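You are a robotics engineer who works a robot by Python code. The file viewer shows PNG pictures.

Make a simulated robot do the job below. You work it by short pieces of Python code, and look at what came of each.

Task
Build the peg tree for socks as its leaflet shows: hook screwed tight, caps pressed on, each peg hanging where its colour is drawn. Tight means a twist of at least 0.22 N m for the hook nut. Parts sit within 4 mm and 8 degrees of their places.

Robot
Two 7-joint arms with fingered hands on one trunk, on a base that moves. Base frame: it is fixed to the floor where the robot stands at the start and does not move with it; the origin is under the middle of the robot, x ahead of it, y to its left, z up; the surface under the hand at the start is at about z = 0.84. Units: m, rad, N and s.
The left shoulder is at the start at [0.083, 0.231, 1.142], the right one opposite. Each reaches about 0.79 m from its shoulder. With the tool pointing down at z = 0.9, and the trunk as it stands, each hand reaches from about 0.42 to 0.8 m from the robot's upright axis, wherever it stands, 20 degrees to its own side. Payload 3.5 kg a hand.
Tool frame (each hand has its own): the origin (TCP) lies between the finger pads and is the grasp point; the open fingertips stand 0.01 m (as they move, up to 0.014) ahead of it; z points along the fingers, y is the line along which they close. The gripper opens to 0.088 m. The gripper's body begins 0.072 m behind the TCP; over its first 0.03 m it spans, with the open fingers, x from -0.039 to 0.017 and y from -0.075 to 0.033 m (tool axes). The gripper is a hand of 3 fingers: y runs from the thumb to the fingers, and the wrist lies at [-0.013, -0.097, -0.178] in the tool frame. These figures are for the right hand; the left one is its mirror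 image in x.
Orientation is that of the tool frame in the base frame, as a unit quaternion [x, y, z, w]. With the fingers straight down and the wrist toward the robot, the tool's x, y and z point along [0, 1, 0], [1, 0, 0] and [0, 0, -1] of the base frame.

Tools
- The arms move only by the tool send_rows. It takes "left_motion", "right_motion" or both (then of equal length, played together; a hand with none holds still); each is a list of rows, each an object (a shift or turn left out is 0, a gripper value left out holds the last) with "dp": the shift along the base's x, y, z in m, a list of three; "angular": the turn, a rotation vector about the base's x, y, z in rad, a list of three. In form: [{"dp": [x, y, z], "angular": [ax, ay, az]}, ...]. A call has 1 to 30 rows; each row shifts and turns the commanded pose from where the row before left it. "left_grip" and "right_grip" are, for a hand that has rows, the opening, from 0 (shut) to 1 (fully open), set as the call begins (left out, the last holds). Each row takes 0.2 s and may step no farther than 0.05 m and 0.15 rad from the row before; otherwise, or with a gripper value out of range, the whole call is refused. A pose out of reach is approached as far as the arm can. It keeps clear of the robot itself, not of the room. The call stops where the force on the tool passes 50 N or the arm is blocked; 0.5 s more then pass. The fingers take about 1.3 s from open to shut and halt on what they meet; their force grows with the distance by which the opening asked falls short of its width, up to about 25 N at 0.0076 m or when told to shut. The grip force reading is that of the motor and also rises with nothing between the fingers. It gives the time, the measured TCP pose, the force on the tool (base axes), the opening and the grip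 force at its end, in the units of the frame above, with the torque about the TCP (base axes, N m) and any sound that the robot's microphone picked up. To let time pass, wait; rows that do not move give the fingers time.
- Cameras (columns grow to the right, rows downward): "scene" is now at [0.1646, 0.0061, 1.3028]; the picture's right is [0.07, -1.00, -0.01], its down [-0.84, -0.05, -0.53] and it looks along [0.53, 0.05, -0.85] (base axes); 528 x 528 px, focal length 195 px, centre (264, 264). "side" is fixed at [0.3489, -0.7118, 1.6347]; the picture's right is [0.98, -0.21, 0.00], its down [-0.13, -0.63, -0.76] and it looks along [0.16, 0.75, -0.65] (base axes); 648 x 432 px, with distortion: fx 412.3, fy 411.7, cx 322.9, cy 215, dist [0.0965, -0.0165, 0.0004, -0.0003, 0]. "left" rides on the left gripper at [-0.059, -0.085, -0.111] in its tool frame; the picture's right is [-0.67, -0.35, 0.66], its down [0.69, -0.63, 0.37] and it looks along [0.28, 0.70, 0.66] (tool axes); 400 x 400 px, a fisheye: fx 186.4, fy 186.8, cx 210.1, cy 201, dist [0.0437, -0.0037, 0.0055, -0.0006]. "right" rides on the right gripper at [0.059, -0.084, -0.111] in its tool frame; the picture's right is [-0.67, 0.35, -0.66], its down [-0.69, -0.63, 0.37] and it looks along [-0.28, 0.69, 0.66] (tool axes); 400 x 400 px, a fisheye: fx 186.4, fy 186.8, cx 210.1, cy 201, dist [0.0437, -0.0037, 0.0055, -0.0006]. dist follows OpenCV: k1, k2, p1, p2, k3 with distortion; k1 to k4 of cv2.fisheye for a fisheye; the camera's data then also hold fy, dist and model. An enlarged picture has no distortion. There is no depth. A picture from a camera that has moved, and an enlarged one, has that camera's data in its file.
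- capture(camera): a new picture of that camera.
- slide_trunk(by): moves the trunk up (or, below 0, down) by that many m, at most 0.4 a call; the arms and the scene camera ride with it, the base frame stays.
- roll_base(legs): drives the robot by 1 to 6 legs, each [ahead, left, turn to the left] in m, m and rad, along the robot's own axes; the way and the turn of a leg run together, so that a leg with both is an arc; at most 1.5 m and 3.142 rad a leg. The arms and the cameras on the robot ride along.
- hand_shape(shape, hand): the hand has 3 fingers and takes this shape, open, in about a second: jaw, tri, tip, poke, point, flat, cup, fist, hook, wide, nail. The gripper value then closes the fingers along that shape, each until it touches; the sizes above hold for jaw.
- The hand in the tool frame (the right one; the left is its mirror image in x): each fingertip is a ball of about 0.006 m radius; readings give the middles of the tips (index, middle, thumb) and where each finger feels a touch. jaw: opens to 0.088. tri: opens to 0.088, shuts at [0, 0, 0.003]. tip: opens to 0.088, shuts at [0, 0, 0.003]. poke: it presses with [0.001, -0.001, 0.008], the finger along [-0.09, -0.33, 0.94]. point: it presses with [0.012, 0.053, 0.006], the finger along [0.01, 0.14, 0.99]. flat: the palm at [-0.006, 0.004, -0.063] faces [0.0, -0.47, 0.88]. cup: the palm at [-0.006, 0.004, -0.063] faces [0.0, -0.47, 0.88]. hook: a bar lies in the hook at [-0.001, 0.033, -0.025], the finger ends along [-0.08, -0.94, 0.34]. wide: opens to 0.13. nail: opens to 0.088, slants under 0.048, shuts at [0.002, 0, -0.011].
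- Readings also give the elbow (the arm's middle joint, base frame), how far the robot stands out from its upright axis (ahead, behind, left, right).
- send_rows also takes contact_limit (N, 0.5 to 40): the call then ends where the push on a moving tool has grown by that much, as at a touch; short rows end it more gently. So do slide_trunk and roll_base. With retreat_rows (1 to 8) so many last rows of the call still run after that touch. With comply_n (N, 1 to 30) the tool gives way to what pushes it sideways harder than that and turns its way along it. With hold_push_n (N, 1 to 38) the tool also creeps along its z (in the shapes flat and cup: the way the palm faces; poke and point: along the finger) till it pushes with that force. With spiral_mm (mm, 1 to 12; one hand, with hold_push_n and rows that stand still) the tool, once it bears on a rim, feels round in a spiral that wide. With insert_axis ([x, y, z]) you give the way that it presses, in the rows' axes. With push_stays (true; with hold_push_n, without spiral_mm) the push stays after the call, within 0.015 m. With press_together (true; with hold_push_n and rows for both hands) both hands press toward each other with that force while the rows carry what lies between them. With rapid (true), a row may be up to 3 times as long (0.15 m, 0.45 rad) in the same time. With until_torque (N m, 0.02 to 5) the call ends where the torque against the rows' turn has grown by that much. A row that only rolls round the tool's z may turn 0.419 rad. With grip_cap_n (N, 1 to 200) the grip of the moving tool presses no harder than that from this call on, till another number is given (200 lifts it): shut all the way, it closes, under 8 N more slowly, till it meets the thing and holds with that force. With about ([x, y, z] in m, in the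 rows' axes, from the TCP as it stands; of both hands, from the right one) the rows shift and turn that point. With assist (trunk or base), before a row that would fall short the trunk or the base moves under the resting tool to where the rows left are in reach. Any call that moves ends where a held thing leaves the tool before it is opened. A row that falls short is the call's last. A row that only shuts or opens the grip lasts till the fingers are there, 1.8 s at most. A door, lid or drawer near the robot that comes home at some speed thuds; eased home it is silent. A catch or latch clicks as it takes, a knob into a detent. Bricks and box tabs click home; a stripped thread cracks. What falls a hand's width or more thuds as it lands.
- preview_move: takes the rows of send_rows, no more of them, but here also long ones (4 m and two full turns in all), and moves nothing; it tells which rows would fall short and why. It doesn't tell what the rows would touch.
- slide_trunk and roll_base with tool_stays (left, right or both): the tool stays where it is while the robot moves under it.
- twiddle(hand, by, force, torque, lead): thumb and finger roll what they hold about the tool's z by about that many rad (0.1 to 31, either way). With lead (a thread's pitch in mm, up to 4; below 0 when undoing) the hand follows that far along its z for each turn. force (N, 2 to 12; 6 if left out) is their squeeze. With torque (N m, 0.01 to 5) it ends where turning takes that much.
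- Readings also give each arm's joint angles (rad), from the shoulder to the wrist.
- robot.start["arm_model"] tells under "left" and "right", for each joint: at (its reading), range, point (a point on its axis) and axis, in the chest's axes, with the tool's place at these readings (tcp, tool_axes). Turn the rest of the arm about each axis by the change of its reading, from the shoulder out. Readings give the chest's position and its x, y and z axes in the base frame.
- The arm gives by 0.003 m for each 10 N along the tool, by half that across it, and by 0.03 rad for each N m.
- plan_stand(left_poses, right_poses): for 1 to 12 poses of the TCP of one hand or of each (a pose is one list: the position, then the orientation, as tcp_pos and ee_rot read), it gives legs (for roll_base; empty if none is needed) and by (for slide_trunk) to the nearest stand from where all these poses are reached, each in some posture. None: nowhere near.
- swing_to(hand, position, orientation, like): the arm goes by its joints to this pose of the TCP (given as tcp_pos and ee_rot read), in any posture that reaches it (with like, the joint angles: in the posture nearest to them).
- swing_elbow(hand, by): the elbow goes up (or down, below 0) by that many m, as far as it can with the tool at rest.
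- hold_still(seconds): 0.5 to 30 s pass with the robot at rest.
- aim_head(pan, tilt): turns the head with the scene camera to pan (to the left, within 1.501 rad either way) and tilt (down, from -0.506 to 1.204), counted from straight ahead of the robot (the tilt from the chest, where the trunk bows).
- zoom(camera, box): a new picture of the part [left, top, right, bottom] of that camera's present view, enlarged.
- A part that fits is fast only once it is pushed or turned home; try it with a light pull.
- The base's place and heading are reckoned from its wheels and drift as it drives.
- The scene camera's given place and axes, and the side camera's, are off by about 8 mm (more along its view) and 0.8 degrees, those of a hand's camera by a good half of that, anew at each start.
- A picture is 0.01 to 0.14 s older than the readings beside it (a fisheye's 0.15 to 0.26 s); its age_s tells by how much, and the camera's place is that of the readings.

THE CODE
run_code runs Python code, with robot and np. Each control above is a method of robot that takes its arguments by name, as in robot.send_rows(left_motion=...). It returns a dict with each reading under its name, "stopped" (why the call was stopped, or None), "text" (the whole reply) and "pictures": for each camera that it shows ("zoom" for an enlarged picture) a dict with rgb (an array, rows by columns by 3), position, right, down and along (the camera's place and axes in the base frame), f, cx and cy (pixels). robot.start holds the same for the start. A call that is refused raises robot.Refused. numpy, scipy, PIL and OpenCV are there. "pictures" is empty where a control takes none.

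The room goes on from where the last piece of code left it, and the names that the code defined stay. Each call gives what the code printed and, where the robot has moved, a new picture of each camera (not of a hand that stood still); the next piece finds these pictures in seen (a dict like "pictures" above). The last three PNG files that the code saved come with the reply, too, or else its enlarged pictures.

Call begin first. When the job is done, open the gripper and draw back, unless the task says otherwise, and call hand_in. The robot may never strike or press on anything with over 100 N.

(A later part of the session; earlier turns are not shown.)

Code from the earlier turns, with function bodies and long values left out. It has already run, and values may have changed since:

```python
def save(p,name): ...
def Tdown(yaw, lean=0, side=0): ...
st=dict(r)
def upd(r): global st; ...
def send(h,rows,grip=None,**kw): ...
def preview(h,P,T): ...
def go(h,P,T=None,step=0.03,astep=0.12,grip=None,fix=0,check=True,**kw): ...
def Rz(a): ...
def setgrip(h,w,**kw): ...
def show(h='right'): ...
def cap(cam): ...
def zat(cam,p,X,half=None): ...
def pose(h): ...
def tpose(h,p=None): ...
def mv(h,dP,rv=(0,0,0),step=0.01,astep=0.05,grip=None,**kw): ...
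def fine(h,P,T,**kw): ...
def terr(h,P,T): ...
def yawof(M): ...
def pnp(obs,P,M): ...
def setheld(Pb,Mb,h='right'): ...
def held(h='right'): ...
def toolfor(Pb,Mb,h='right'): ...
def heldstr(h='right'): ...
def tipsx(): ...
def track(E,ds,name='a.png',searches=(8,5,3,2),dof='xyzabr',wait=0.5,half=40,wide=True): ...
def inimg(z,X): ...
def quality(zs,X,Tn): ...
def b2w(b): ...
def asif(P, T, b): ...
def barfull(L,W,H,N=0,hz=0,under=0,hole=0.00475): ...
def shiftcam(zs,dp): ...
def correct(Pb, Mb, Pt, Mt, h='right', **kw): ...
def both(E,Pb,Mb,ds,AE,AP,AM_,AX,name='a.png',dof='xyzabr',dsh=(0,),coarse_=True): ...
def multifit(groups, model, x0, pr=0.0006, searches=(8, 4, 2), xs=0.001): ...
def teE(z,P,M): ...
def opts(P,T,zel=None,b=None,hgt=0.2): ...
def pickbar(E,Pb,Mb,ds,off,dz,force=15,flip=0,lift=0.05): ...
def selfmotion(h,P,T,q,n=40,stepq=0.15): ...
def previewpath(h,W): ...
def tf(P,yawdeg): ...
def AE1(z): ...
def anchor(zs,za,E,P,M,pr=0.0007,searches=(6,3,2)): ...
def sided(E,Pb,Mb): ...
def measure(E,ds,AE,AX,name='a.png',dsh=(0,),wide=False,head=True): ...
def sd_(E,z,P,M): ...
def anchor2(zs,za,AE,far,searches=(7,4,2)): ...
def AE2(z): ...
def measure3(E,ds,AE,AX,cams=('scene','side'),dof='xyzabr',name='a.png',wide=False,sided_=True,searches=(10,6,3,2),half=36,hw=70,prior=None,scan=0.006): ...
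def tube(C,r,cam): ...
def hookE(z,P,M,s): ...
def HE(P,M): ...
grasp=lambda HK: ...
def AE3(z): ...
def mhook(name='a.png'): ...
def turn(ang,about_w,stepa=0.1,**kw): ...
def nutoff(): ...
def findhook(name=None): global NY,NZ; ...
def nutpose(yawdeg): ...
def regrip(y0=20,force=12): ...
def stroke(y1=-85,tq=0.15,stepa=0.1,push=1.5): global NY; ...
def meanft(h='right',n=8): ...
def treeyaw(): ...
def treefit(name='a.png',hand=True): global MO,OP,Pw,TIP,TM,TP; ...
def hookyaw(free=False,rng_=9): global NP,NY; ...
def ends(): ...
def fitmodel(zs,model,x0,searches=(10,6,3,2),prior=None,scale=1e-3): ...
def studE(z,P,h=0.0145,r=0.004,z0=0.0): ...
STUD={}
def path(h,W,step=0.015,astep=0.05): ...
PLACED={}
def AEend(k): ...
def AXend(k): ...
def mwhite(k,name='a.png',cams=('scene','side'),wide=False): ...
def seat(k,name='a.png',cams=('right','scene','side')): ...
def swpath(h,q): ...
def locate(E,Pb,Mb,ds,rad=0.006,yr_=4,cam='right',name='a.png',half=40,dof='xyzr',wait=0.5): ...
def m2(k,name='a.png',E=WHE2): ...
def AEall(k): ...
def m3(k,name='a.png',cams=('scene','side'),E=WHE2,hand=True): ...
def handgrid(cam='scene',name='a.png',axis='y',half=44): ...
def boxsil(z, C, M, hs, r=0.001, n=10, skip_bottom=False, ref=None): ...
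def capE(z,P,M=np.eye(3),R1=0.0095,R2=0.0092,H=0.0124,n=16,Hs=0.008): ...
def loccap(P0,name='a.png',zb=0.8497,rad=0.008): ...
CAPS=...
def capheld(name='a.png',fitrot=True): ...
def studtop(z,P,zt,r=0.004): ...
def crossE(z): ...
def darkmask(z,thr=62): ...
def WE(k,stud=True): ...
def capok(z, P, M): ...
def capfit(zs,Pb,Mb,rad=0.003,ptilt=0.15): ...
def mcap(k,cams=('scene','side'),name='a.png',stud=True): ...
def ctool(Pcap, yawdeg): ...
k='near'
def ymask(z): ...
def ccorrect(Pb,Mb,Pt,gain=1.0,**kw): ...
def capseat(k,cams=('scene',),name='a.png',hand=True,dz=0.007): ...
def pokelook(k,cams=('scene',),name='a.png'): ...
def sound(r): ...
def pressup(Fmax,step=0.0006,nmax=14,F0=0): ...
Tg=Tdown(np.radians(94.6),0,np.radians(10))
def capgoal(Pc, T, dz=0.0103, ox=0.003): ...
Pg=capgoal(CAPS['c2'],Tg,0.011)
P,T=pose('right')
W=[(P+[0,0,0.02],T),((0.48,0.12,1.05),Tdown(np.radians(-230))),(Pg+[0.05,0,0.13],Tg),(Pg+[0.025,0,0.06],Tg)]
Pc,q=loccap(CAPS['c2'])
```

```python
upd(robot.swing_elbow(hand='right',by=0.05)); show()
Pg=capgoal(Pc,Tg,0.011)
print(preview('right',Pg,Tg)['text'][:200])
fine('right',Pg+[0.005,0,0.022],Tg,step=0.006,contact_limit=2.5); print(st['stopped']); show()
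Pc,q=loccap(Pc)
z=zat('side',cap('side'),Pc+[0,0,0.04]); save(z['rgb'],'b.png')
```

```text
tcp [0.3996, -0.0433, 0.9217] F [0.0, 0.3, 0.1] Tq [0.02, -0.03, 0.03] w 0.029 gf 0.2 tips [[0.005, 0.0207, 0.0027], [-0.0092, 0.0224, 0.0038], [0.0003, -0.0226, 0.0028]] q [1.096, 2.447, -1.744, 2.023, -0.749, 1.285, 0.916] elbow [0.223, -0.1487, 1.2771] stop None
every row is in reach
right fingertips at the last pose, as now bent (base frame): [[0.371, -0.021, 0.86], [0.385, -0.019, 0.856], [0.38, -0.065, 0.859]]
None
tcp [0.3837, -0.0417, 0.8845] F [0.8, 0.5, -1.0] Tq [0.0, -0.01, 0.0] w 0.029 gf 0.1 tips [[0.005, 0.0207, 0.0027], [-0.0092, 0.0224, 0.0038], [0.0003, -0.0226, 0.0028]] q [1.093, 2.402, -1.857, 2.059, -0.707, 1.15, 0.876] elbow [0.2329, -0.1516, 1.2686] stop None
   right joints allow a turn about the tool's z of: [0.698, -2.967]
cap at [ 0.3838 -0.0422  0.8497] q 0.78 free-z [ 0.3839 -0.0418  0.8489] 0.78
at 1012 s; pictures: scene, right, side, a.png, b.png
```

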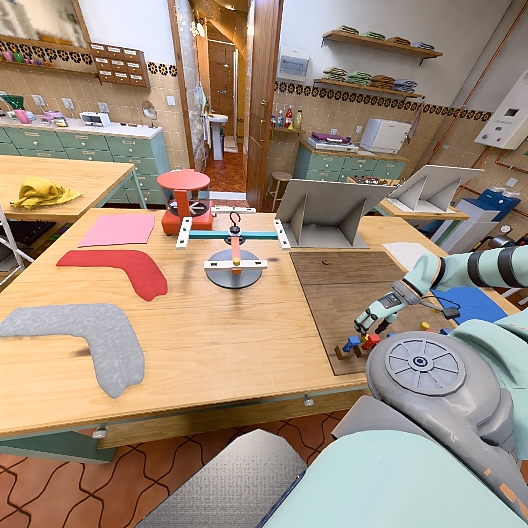

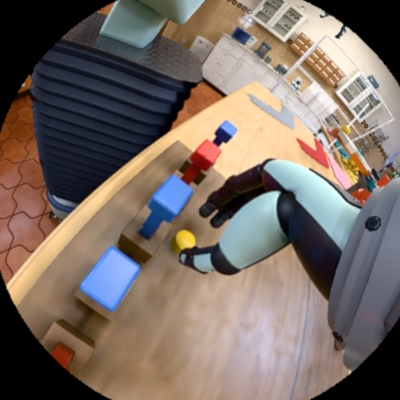

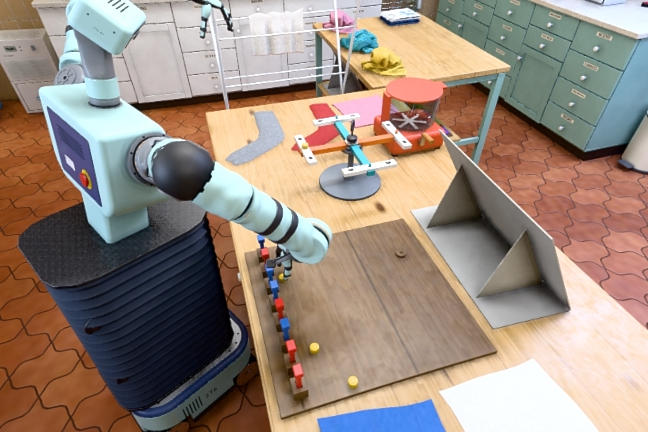

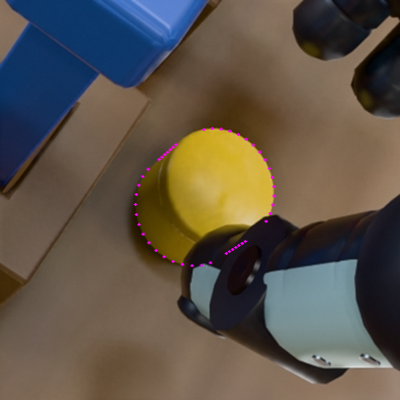

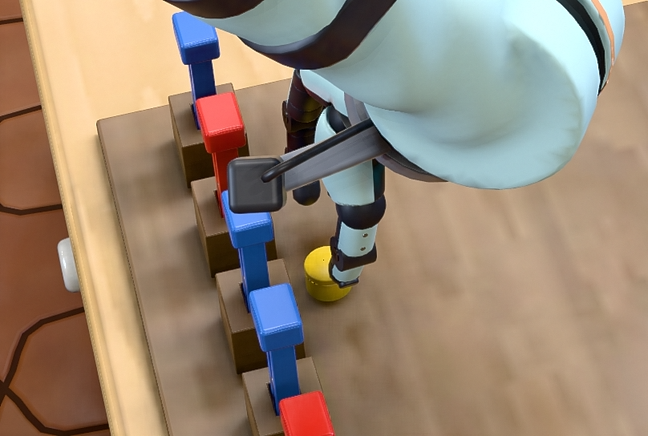

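```python
Pg=capgoal(Pc,Tg,0.0115)
fine('right',Pg,Tg,step=0.003,contact_limit=2.5); print(st['stopped'],terr('right',Pg,Tg))
Pc,q=loccap(Pc,name='a.png'); Pg=capgoal(Pc,Tg,0.0115); e=terr('right',Pg,Tg); print(e)
if np.abs(e[0]).max()>1.5: fine('right',Pg,Tg,step=0.001,contact_limit=2.5); print(st['stopped'],terr('right',Pg,Tg))
setheld(Pc,Rz(yawof(tpose('right')[1]))); print(heldstr())
setgrip('right',0,grip_cap_n=6); print(tipsx())
mv('right',(0.001,0,0.008),step=0.002); mv('right',(0.012,0,0.03),step=0.008)
Pb,Mb,z=capheld('b.png'); print(tipsx())
```

```text
None (array([0.2, 1.1, 0.2]), array([0.08, 0.38, 0.24]))
cap at [ 0.3841 -0.0413  0.8497] q 0.7 free-z [ 0.3842 -0.0408  0.849 ] 0.7
(array([0.1, 0.2, 0.3]), array([0.06, 0.38, 0.25]))
off [-4.5 -1.7 11.6] rot [ 0.09 10.37  0.01]
(5.0 11.1 3.5) (-10.0 12.4 3.4) (0.6 -13.2 3.0) gf 3.9
cap held off [-6.4 -0.3 10.7] rot [ 2.69 13.28 -0.22] q 0.54 tilt [-3.1  2.3]
(5.2 10.1 3.9) (-8.8 12.4 4.2) (-1.0 -11.2 2.4) gf 4.6
at 1020 s; pictures: scene, right, side, a.png, b.png
```

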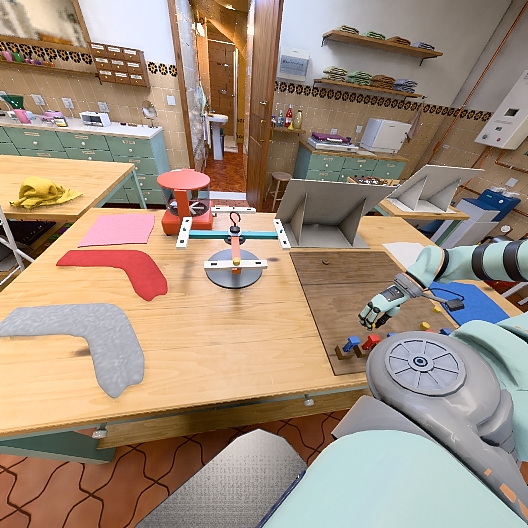

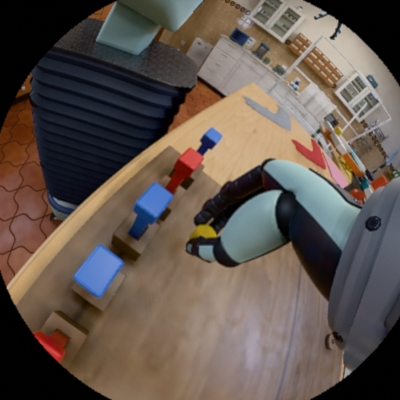

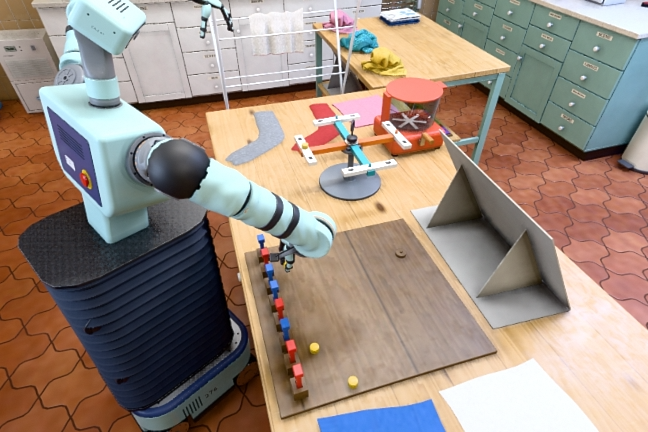

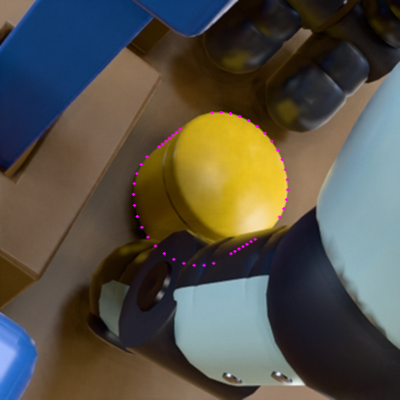

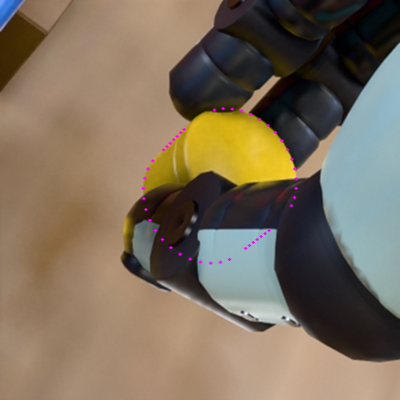

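```python
k='R'
W=[ctool((0.45,-0.03,0.98),-262),ctool((0.56,0.06,1.06),-262),ctool(STUD[k]+[0,0,0.07],-264),ctool(STUD[k]+[0,0,0.032],-264)]
print(previewpath('right',W)); path('right',W); show()
Pb,Mb=mcap(k)
```

```text
every row is in reach
   q [1.052, 2.403, -1.482, 1.848, -0.819, 1.648, 0.915] elbow z 1.279
   q [1.098, 2.004, -0.976, 1.468, -1.103, 1.941, 1.288] elbow z 1.2279
   q [1.44, 1.422, -0.958, 0.97, -1.562, 2.105, 1.415] elbow z 1.175
   q [1.332, 1.424, -0.929, 1.016, -1.503, 2.002, 1.435] elbow z 1.1555
tcp [0.6602, 0.1758, 1.0351] F [0.9, 0.1, -0.6] Tq [0.0, 0.02, -0.01] w 0.0067 gf 4.8 tips [[0.0052, 0.0101, 0.0039], [-0.0088, 0.0124, 0.0042], [0.0008, -0.0117, 0.0035]] q [1.332, 1.424, -0.929, 1.016, -1.503, 2.002, 1.435] elbow [0.454, -0.025, 1.1555] stop None
   right_touch: [[0.0019, 0.0069, 0.0033], [-0.0086, 0.0089, 0.0022], [-0.0014, -0.0078, 0.0021]]
   right joints allow a turn about the tool's z of: [1.047, -0.349]
anchor [ 0.2  1.9 -0.2] 0.69 scene [-0.4  1.2 -1.1] 0.89 side [-0.4  0.1 -0.1] 0.79 
  cap rel stud [-0.1 -0.1 33.3] tilt [-1.6  1.6] {'inl': 0.88, 'n': 42, 'med': 0.17} | held off [-6.4 -1.1  9.9] rot [ 4.42 14.68 -0.39]
at 1029 s; pictures: scene, right, side, a.png
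```

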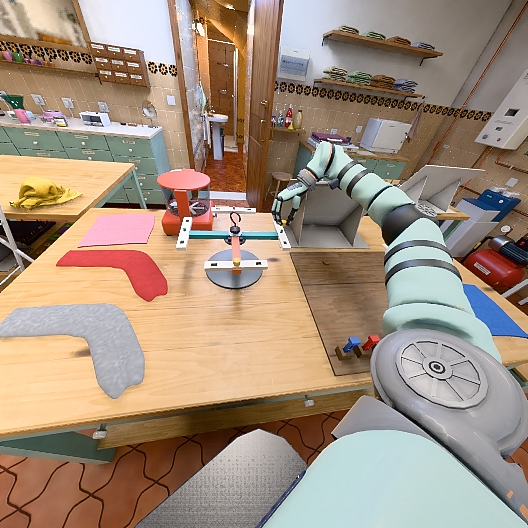

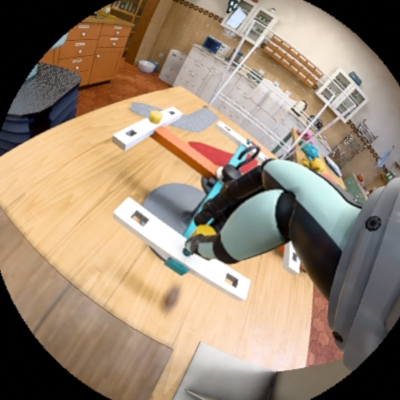

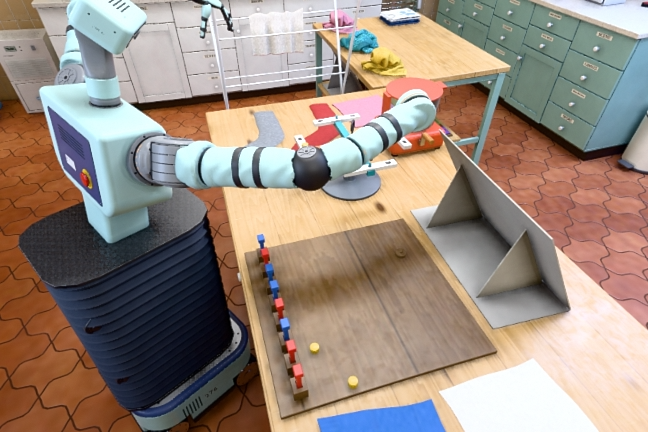

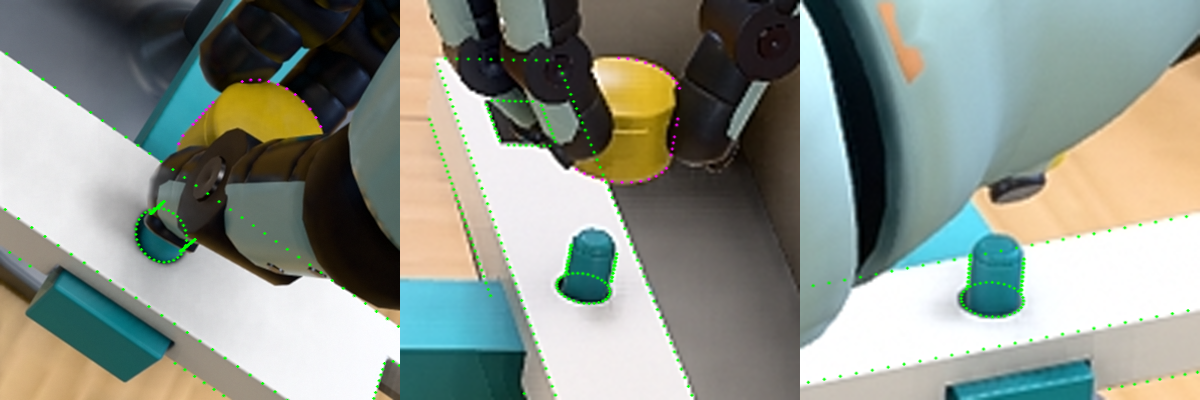

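```python
def putcap(k,Pb,Mb,cams=('scene',),zend=0.010):
    ccorrect(Pb,Mb,STUD[k]+[0,0,0.021],0.5); assert not st['stopped'],st['stopped']
    for i in range(3):
        Pb,Mb=mcap(k,cams=cams); e=Pb-STUD[k]
        if np.hypot(*e[:2])<0.0009: break
        mv('right',(-0.8*e[0],-0.8*e[1],0.020-e[2]),step=0.001,contact_limit=2); assert not st['stopped'],st['stopped']
    P0=tpose('right')[0]; e=held()[0]-STUD[k]; z0=(Pb-STUD[k])[2]
    mv('right',(0,0,zend-z0),step=0.0008,contact_limit=2); print(st['stopped'],np.round((tpose('right')[0]-P0)*1e3,1),st['right_force'] if 'right_force' in st else '')
    return mcap(k,cams=cams,name='b.png',stud=False)
Pb,Mb=putcap(k,Pb,Mb); show()
```

```text
anchor [ 0.3  2.  -0.4] 0.64 scene [-0.4  1.2 -1.1] 0.84 
  cap rel stud [ 1.  -0.2 19.3] tilt [-0.3  4.6] {'inl': 0.79, 'n': 38, 'med': 0.23} | held off [-6.5 -1.  10.2] rot [ 7.86 13.74 -0.81]
anchor [-0.3  1.1  0.1] 0.66 scene [-0.4  1.1 -1.1] 0.85 
  cap rel stud [-1.1 -0.6 20. ] tilt [0.6 8.2] {'inl': 0.87, 'n': 40, 'med': 0.25} | held off [-6.8 -0.4 11.1] rot [11.42 12.5  -1.23]
anchor [ 0.3  1.1 -0.4] 0.57 scene [-0.4  1.2 -1.1] 0.84 
  cap rel stud [ 1.6  0.  19.9] tilt [-0.8  6.7] {'inl': 0.77, 'n': 36, 'med': 0.37} | held off [-6.4 -1.2 10. ] rot [ 9.98 14.08 -1.1 ]
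None [-2.  -0.8 -9.7] [-0.6, -0.3, -0.5]
anchor [ 1.9  1.5 -1. ] 0.66 scene [-0.2  1.4 -0.8] 0.77 
  cap rel stud [ 0.  -0.3  9.4] tilt [0.1 9. ] {'inl': 0.86, 'n': 38, 'med': 0.24} | held off [-6.3 -1.4  9.8] rot [12.16 12.82 -1.33]
tcp [0.6614, 0.1756, 1.0099] F [0.7, -1.2, 0.7] Tq [-0.02, 0.03, -0.01] w 0.0067 gf 4.1 tips [[0.0052, 0.0101, 0.0039], [-0.0088, 0.0124, 0.0042], [0.0008, -0.0117, 0.0035]] q [1.267, 1.415, -0.915, 1.028, -1.464, 1.946, 1.442] elbow [0.4522, -0.0261, 1.1425] stop None
   left_mean force: [-0.07, 0.05, -0.06]
   right_mean force: [-0.24, -0.14, -0.34]
   right_touch: [[0.0021, 0.0065, 0.0031], [-0.0079, 0.0085, 0.0031], [-0.0011, -0.008, 0.002]]
at 1037 s; pictures: scene, right, side, a.png, b.png
```

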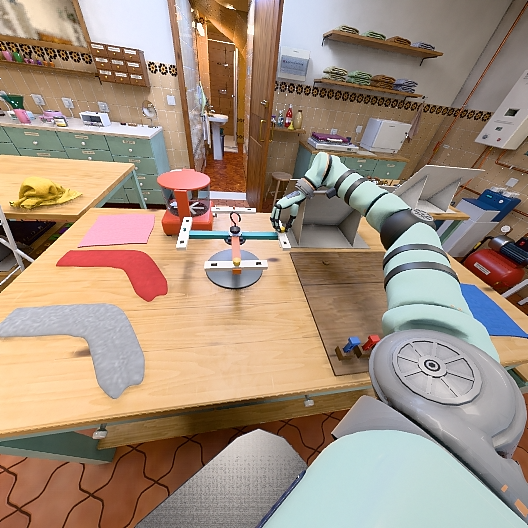

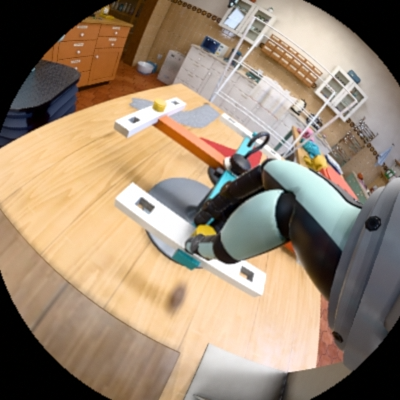

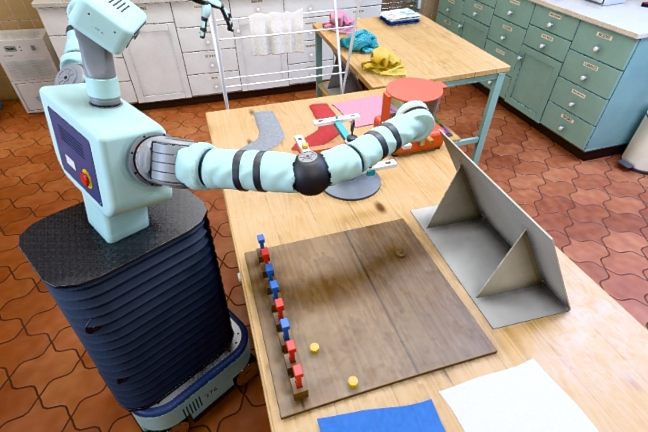

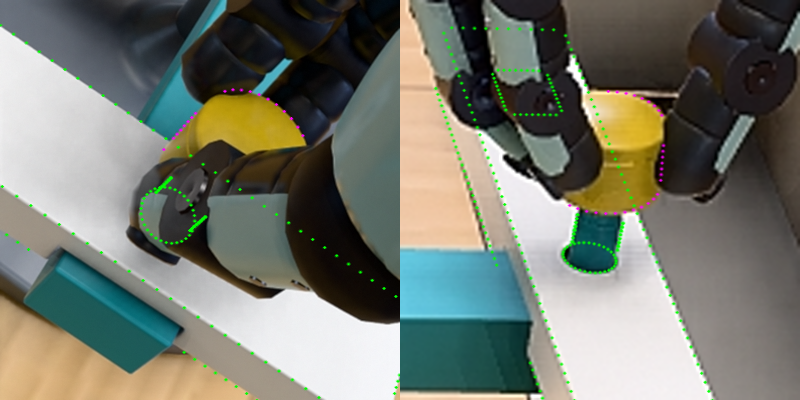

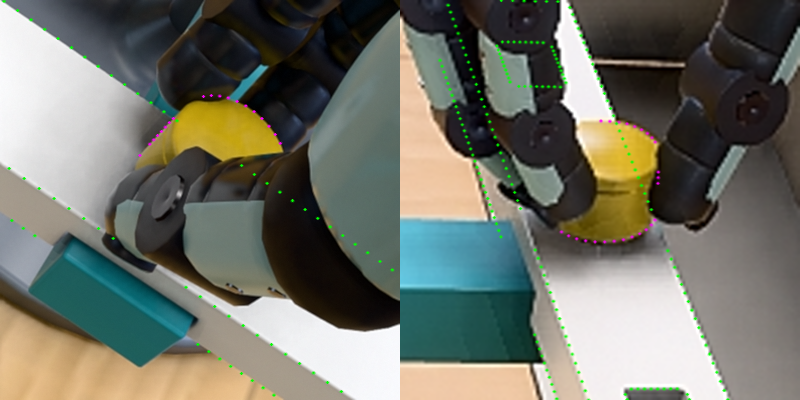

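```python
setgrip('right',0.028); show()
r=mv('right',(0.004,0,0.04),step=0.005,contact_limit=3); print(st['stopped'])
Tp=Tdown(np.radians(-255))
go('right',STUD[k]+[0,0,0.068],Tp,step=0.01,astep=0.06)
P,M=capseat(k,cams=('scene','side'))
```

```text
tcp [0.6614, 0.1756, 1.0099] F [-0.4, -0.2, -0.6] Tq [-0.05, -0.01, -0.01] w 0.028 gf 0.0 tips [[0.0063, 0.02, 0.0034], [-0.0087, 0.0196, 0.0035], [0.0004, -0.0216, 0.0032]] q [1.267, 1.415, -0.915, 1.028, -1.464, 1.946, 1.442] elbow [0.4522, -0.0261, 1.1425] stop None
   left_mean force: [-0.12, -0.09, 0.08]
   right_mean force: [-0.07, -0.17, 0.16]
   right joints allow a turn about the tool's z of: [1.047, -0.349]
None
anchor [ 0.6  2.1 -1.3] 0.92 scene [-0.3  1.3 -1. ] 0.96 side [ 0.5 -0.1  0.1] 0.89 
  cap rel stud [0.  0.1 6.5] gap to white 0.9 tilt [-0.8 -1.2] {'inl': 0.81, 'n': 106, 'med': 0.32}
at 1043 s; pictures: scene, right, side, a.png
```

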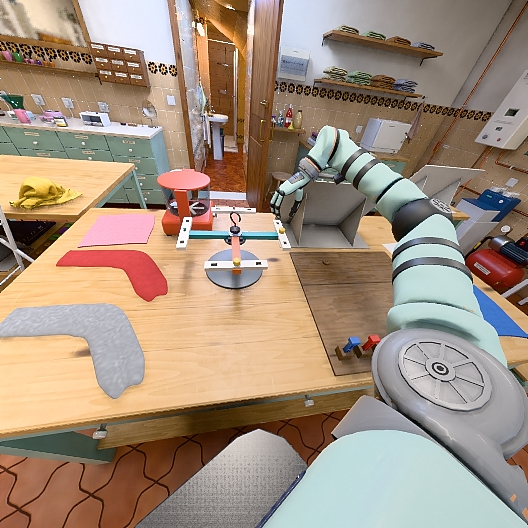

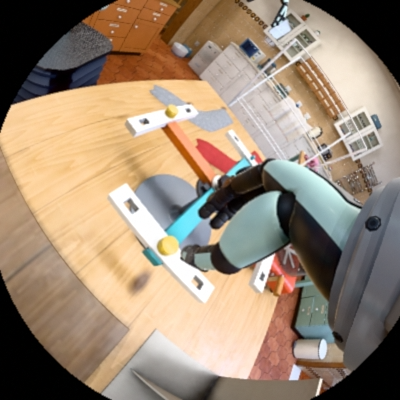

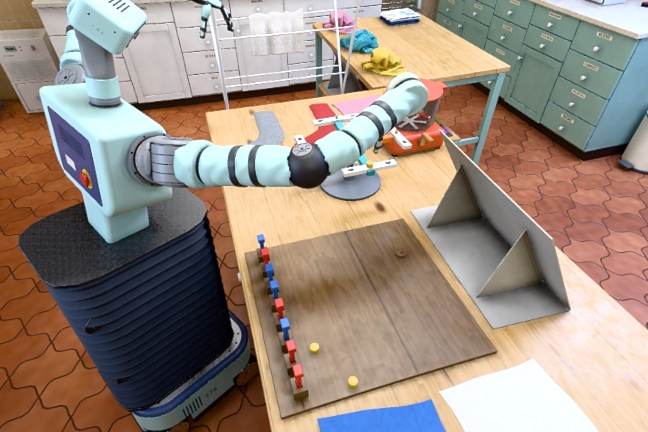

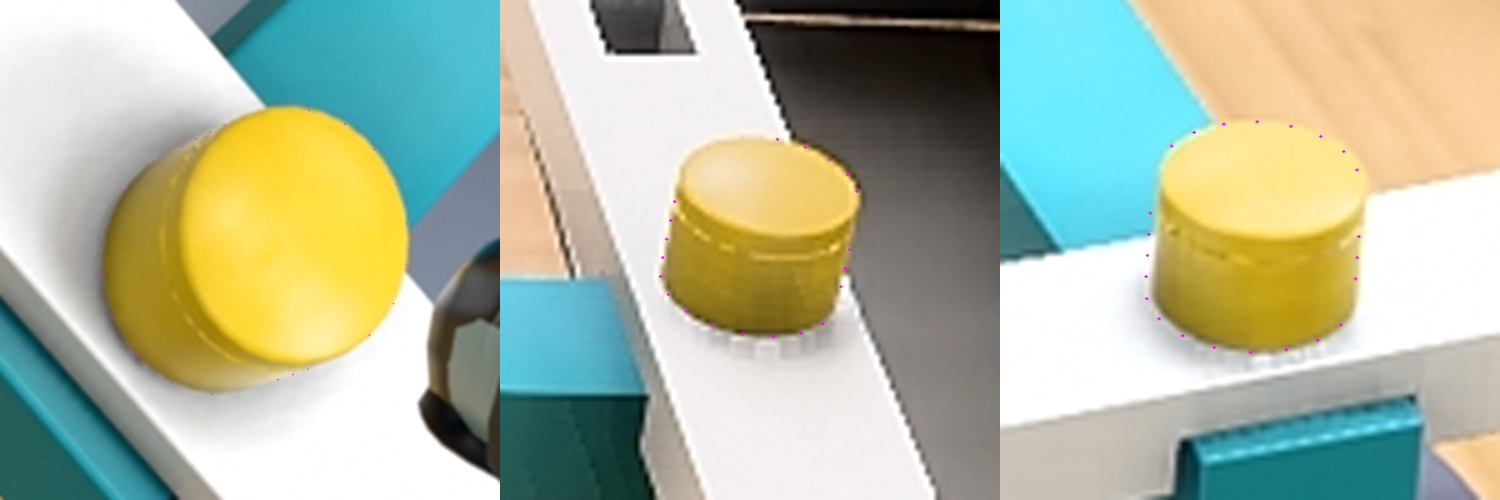

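```python
def handanchor(k,stud=False):
    upd(robot.hold_still(seconds=0.5)); Pw,Mw=PLACED[k]; p=cap('right'); za=[zat('right',p,Pw+s_*0.05*Mw[:,0],34) for s_ in(0,-1,1)]
    d1,q1=anchor2([],za,WE(k,stud),False); print('anchor',np.round(d1*1e3,1),q1); return d1
PK=np.array([0.002,0.0005,0.009])
def presscap(k,Tp,Fmax=13,cams=('scene',)):
    upd(robot.hand_shape(shape='poke',hand='right'))
    fine('right',STUD[k]+[0,0,0.036]-Tp@PK,Tp,step=0.006,contact_limit=2.5); assert not st['stopped']
    d1=handanchor(k); d1=np.clip(d1,-0.002,0.002)*[1,1,0]
    fine('right',STUD[k]+[0,0,0.025]-Tp@PK-d1,Tp,step=0.003,contact_limit=2.5); assert not st['stopped']
    mv('right',(0,0,-0.010),step=0.001,contact_limit=2); print(st['stopped'] is not None,np.round((pose('right')[0]-STUD[k])*1e3,1)); assert st['stopped']
    snap=False
    for i in range(18):
        r=send('right',[{'dp':[0,0,-0.0006]},{'dp':[0,0,0]},{'dp':[0,0,0]},{'dp':[0,0,0]}],None); F=np.array(st['right_mean force'])
        print('z %.1f'%((pose('right')[0][2]-STUD[k][2])*1e3),'F',np.round(F,1),sound(r),r['stopped'] or '')
        if sound(r): snap=True; break
        if F[2]>Fmax or r['stopped'] or np.hypot(*F[:2])>5: break
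    pokelook(k,cams=cams)
    mv('right',(0,0,0.006),step=0.002); mv('right',(0,0,0.035),step=0.008); return snap
print(presscap(k,Tp,cams=('scene','side')))
```

```text
anchor [-1.2  0.9 -0.9] 0.86
True [ 2.5  0.6 30.2]
z 29.0 F [0.1 0.2 1.2] [] 
z 28.9 F [-0.4 -0.2  2.1] [] 
z 28.8 F [ 0.6 -0.6  2.9] [] 
z 30.3 F [ 1.6 -1.1  4.2] [] 
z 30.3 F [ 1.1 -2.   5.4] [] 
z 30.2 F [ 0.8 -0.2  8.2] [] 
z 28.9 F [ 0.4 -1.   8. ] [] 
z 29.1 F [ 1.  -2.1 11. ] ['heard: snap'] 
True
at 1061 s; pictures: scene, right, side, a.png
```

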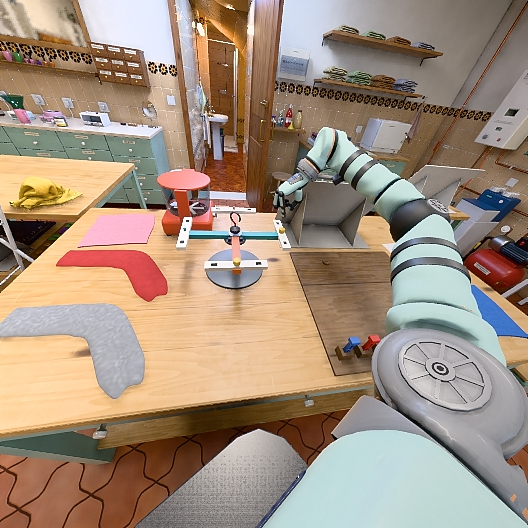

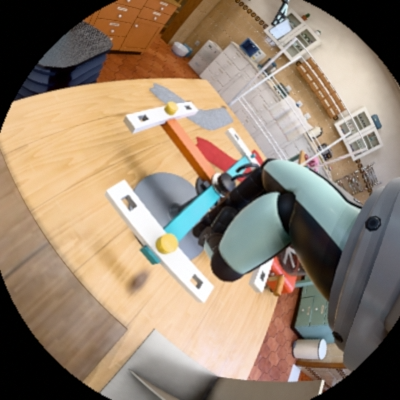

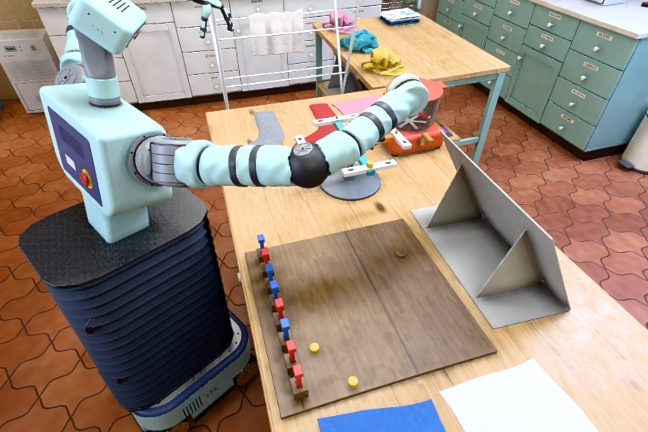

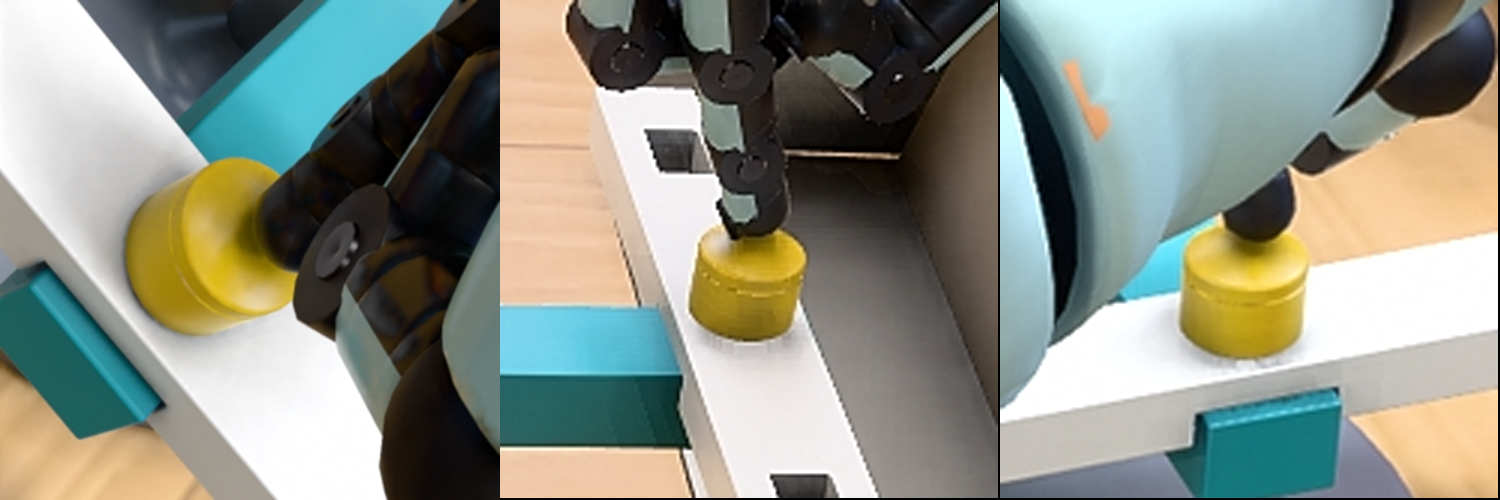

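```python
upd(robot.hand_shape(shape='jaw',hand='right')); setgrip('right',0.032)
Tg=Tdown(np.radians(-255)); opts(CAPS['c3']+[0,0,0.01],Tg); opts(CAPS['c3']+[0.02,0,0.12],Tg)
Pg=capgoal(CAPS['c3'],Tg)
P,T=pose('right')
W=[((0.62,0.08,1.06),Tdown(np.radians(-245))),((0.52,-0.12,1.0),Tdown(np.radians(-240))),(Pg+[0.03,0,0.10],Tdown(np.radians(-250))),(Pg+[0.008,0,0.05],Tg)]
print(previewpath('right',W))
```

```text
0.56 [ 0.26  2.01 -1.7   1.18 -0.31  1.75 -0.34] [ 0.34 -0.14  1.21]
   0.50 [ 0.18  2.01 -1.63  1.18 -2.36 -1.75 -2.41] [ 0.34 -0.14  1.21]
   0.04 [ 2.12  2.45 -2.52  1.08 -1.48  2.01  0.07] [ 0.24 -0.18  1.14]
   0.37 [ 0.18  2.19 -1.57  1.13 -2.23 -2.06 -2.15] [ 0.33 -0.12  1.26]
   0.37 [ 0.15  2.19 -1.56  1.13 -0.47  2.07 -0.41] [ 0.33 -0.12  1.26]
   0.37 [ 0.46  2.2  -1.72  1.12 -0.6   2.05 -0.31] [ 0.31 -0.13  1.26]
   0.35 [ 0.77  2.22 -1.86  1.12 -0.75  2.05 -0.22] [ 0.3  -0.14  1.26]
every row is in reach
at 1064 s; pictures: scene, right, side
```

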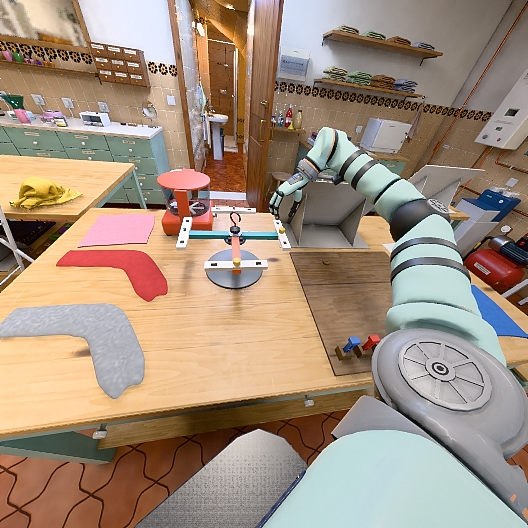

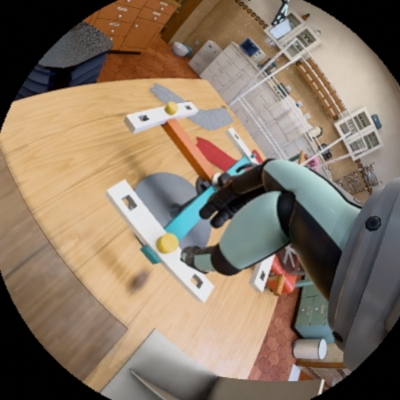

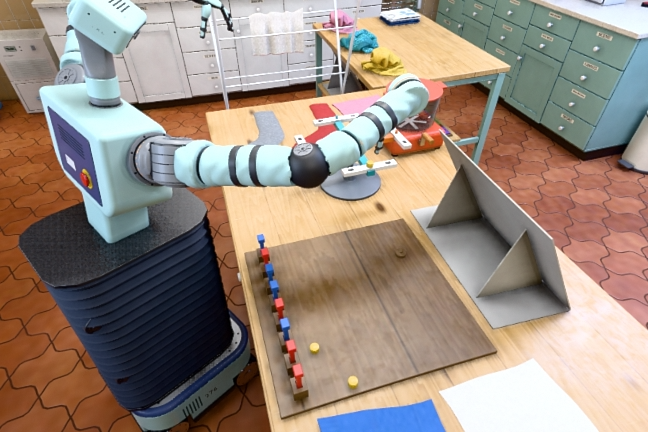

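```python
Tg=Tdown(np.radians(-262)); Pg=capgoal(CAPS['c3'],Tg); W[-1]=(Pg+[0.008,0,0.05],Tg)
path('right',W,step=0.02)
def pickcap(P0,Tg,dz=0.0103):
    Pc,q=loccap(P0,name=None); assert q>0.6
    fine('right',capgoal(Pc,Tg,dz)+[0,0,0.02],Tg,step=0.006,contact_limit=2.5); assert not st['stopped'],st['stopped']
    Pc,q=loccap(Pc,name=None); assert q>0.55
    Pg=capgoal(Pc,Tg,dz); fine('right',Pg,Tg,step=0.003,contact_limit=2.5); print(st['stopped'],terr('right',Pg,Tg)); assert not st['stopped']
    Pc,q=loccap(Pc,name='a.png'); Pg=capgoal(Pc,Tg,dz); e=terr('right',Pg,Tg); print(e)
    if np.abs(e[0]).max()>1.5: fine('right',Pg,Tg,step=0.001,contact_limit=2.5); print(st['stopped'],terr('right',Pg,Tg))
    setheld(Pc,Rz(yawof(tpose('right')[1]))); print(heldstr())
    setgrip('right',0,grip_cap_n=6); print(tipsx())
    mv('right',(0,0,0.008),step=0.002); mv('right',(0.008,0,0.03),step=0.008)
    Pb,Mb,z=capheld('b.png'); print(tipsx())
pickcap(CAPS['c3'],Tg)
```

```text
q [1.19, 1.772, -0.915, 1.281, -1.4, 2.059, 0.949] elbow z 1.1958
   q [0.845, 2.192, -1.332, 1.307, -1.08, 2.068, 0.12] elbow z 1.2585
   q [0.812, 2.176, -1.868, 1.086, -0.819, 2.068, -0.279] elbow z 1.2461
   q [0.817, 2.168, -2.065, 1.21, -0.485, 1.805, -0.15] elbow z 1.2431
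cap at [ 0.419  -0.2453  0.8497] q 1.0 free-z [ 0.4191 -0.2449  0.849 ] 1.0
cap at [ 0.4189 -0.2442  0.8497] q 0.78 free-z [ 0.4189 -0.2441  0.8496] 0.78
None (array([ 2.1, -0.6, -0.2]), array([-0.  ,  0.07,  0.11]))
cap at [ 0.4203 -0.2451  0.8497] q 0.83 free-z [ 0.4202 -0.2453  0.85  ] 0.83
(array([0.7, 0.4, 0. ]), array([-0.01,  0.05,  0.11]))
off [-2.2 -1.8 10.3] rot [-0.    0.05 -0.  ]
(4.9 10.9 3.4) (-9.3 11.8 3.0) (-0.6 -14.8 2.4) gf 4.7
cap held off [-2.2  0.3  9.9] rot [ 1.46 -0.88  0.  ] q 0.67 tilt [0.7 1.5]
(4.9 10.9 3.4) (-9.3 11.8 3.0) (1.1 -12.2 3.9) gf 4.4
at 1082 s; pictures: scene, right, side, a.png, b.png
```

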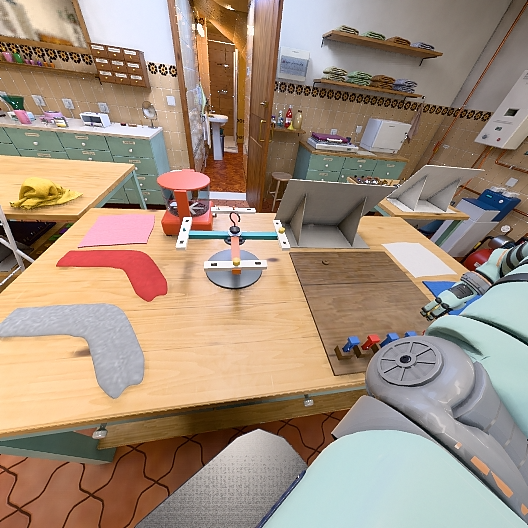

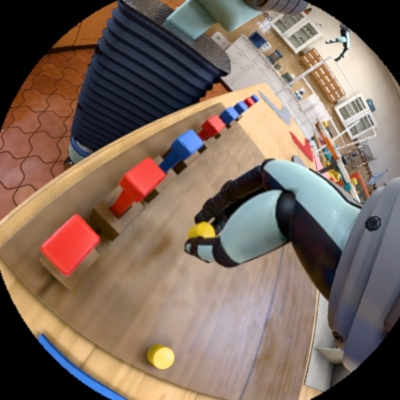

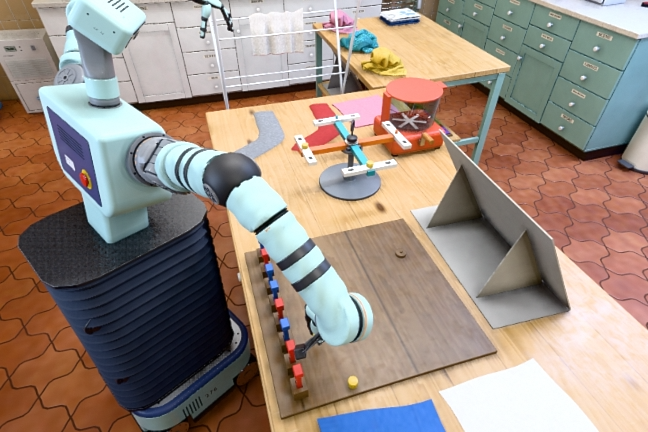

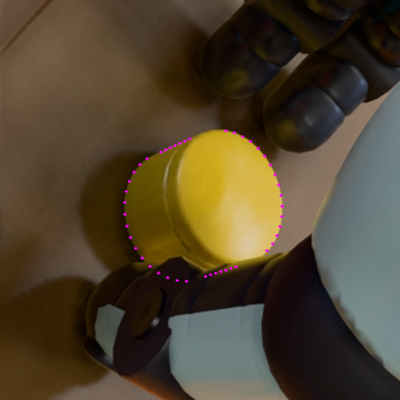

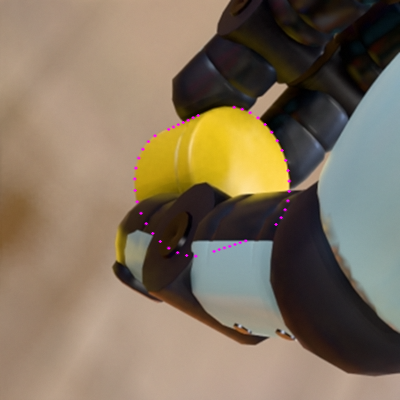

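```python
k='L'
W=[ctool((0.46,-0.2,0.98),-250),ctool((0.50,0.05,1.06),-235),ctool((0.52,0.30,1.09),-240),ctool((0.58,0.45,1.08),-260),ctool(STUD[k]+[0,0,0.06],-266),ctool(STUD[k]+[0,0,0.032],-266)]
print(previewpath('right',W)); path('right',W,step=0.02); show()
Pb,Mb=mcap(k,cams=('scene',))
```

```text
every row is in reach
   q [0.754, 2.279, -1.67, 1.239, -0.834, 2.053, -0.136] elbow z 1.2742
   q [0.803, 2.285, -0.862, 1.74, -0.911, 1.869, 0.675] elbow z 1.2856
   q [1.274, 1.386, -0.548, 1.723, -1.548, 1.859, 1.785] elbow z 1.1487
   q [1.553, 0.965, -0.766, 1.328, -1.866, 1.695, 2.157] elbow z 1.149
   q [1.602, 0.841, -0.827, 0.99, -1.904, 1.628, 2.049] elbow z 1.1455
   q [1.527, 0.841, -0.813, 1.033, -1.897, 1.566, 2.056] elbow z 1.125
tcp [0.6443, 0.4666, 1.0277] F [0.3, -0.3, -0.7] Tq [0.02, -0.02, 0.02] w 0.0107 gf 6.4 tips [[0.0049, 0.0109, 0.0034], [-0.0087, 0.0124, 0.0036], [0.0003, -0.0133, 0.0028]] q [1.527, 0.841, -0.813, 1.033, -1.897, 1.566, 2.056] elbow [0.4868, 0.1465, 1.125] stop None
   right_touch: [[0.0027, 0.0074, 0.0029], [-0.006, 0.0092, 0.0031], [0.0006, -0.008, 0.0017]]
   right joints allow a turn about the tool's z of: [0.873, -0.349]
anchor [-1.4  1.7  1.5] 0.76 scene [-0.8  1.1 -0.6] 0.84 
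  cap rel stud [-0.4  1.5 30.7] tilt [ 0.7 -0.1] {'inl': 0.96, 'n': 47, 'med': 0.13} | held off [-2.5  0.7 10.3] rot [ 1.52 -1.71 -0.01]
at 1095 s; pictures: scene, right, side, a.png
```

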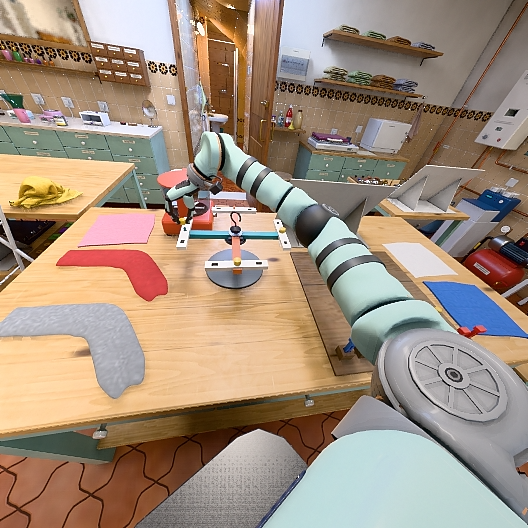

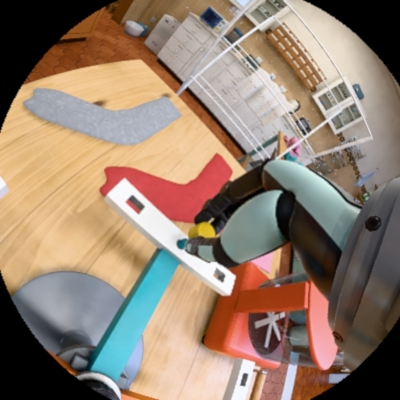

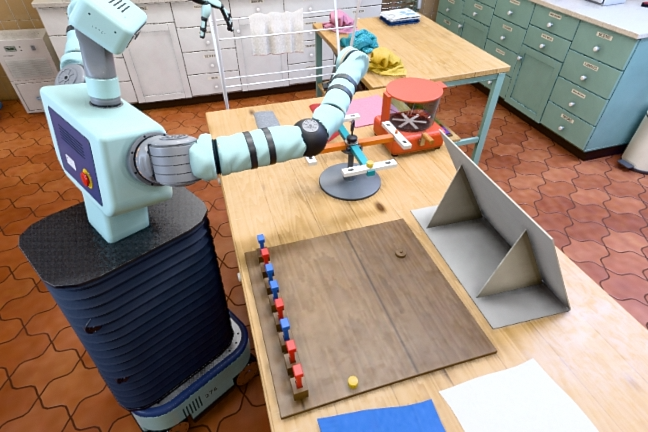

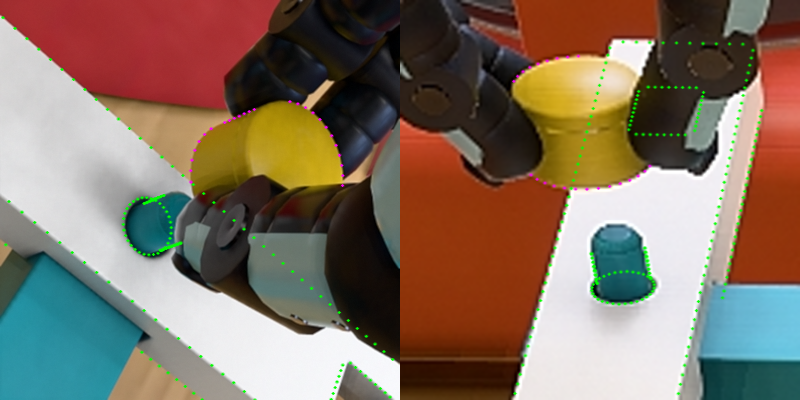

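```python
upd(robot.swing_elbow(hand='right',by=0.05)); Pb,Mb=mcap(k,cams=('scene',))
Pb,Mb=putcap(k,Pb,Mb); show()
```

```text
anchor [-1.4  2.3  0.5] 0.65 scene [-0.8  1.1 -0.6] 0.84 
  cap rel stud [-1.2  1.1 31. ] tilt [0.2 0.5] {'inl': 1.0, 'n': 49, 'med': 0.26} | held off [-1.7 -0.3  9.1] rot [ 2.22 -1.24 -0.  ]
anchor [-0.6  1.9  0.5] 0.62 scene [-0.8  1.1 -0.7] 0.84 
  cap rel stud [ 1.9 -2.  21. ] tilt [0.3 1.2] {'inl': 0.98, 'n': 49, 'med': 0.37} | held off [-1.5 -0.7  8.5] rot [ 2.91 -1.42 -0.  ]
anchor [-0.6  2.7  0.1] 0.48 scene [-0.8  1.1 -0.6] 0.83 
  cap rel stud [ 0.7  0.7 20.1] tilt [0.2 2.3] {'inl': 0.96, 'n': 47, 'med': 0.37} | held off [-1.8 -0.5  8.6] rot [ 3.95 -1.43  0.01]
anchor [-0.6  2.6  0.1] 0.46 scene [-0.8  1.1 -0.6] 0.82 
  cap rel stud [ 0.7  0.7 20.2] tilt [0.1 2.4] {'inl': 0.94, 'n': 47, 'med': 0.36} | held off [-1.8 -0.6  8.5] rot [ 4.03 -1.4   0.01]
None [ -1.4   0.4 -12.1] [0.7, 0.2, -0.2]
anchor [-0.8  1.5  1.1] 0.66 scene [-0.8  1.1 -0.7] 0.82 
  cap rel stud [-0.1 -0.3 10.1] tilt [0.4 1.3] {'inl': 1.0, 'n': 48, 'med': 0.15} | held off [-2.  -0.3  8.7] rot [ 3.02 -1.56  0.  ]
tcp [0.6458, 0.4643, 1.007] F [-0.1, 0.2, -0.1] Tq [0.01, -0.01, 0.01] w 0.0124 gf 5.8 tips [[0.0049, 0.0109, 0.0034], [-0.0093, 0.0108, 0.0029], [-0.0005, -0.0114, 0.0024]] q [1.662, 0.935, -1.248, 1.052, -1.456, 1.285, 2.082] elbow [0.4852, 0.1327, 1.1617] stop None
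   left_mean force: [-0.16, 0.24, -0.06]
   right_mean force: [0.58, 0.18, 0.01]
   right_touch: [[0.003, 0.0085, 0.0033], [-0.0058, 0.0091, 0.0033], [0.0003, -0.0081, 0.0018]]
at 1105 s; pictures: scene, right, side, a.png, b.png
```

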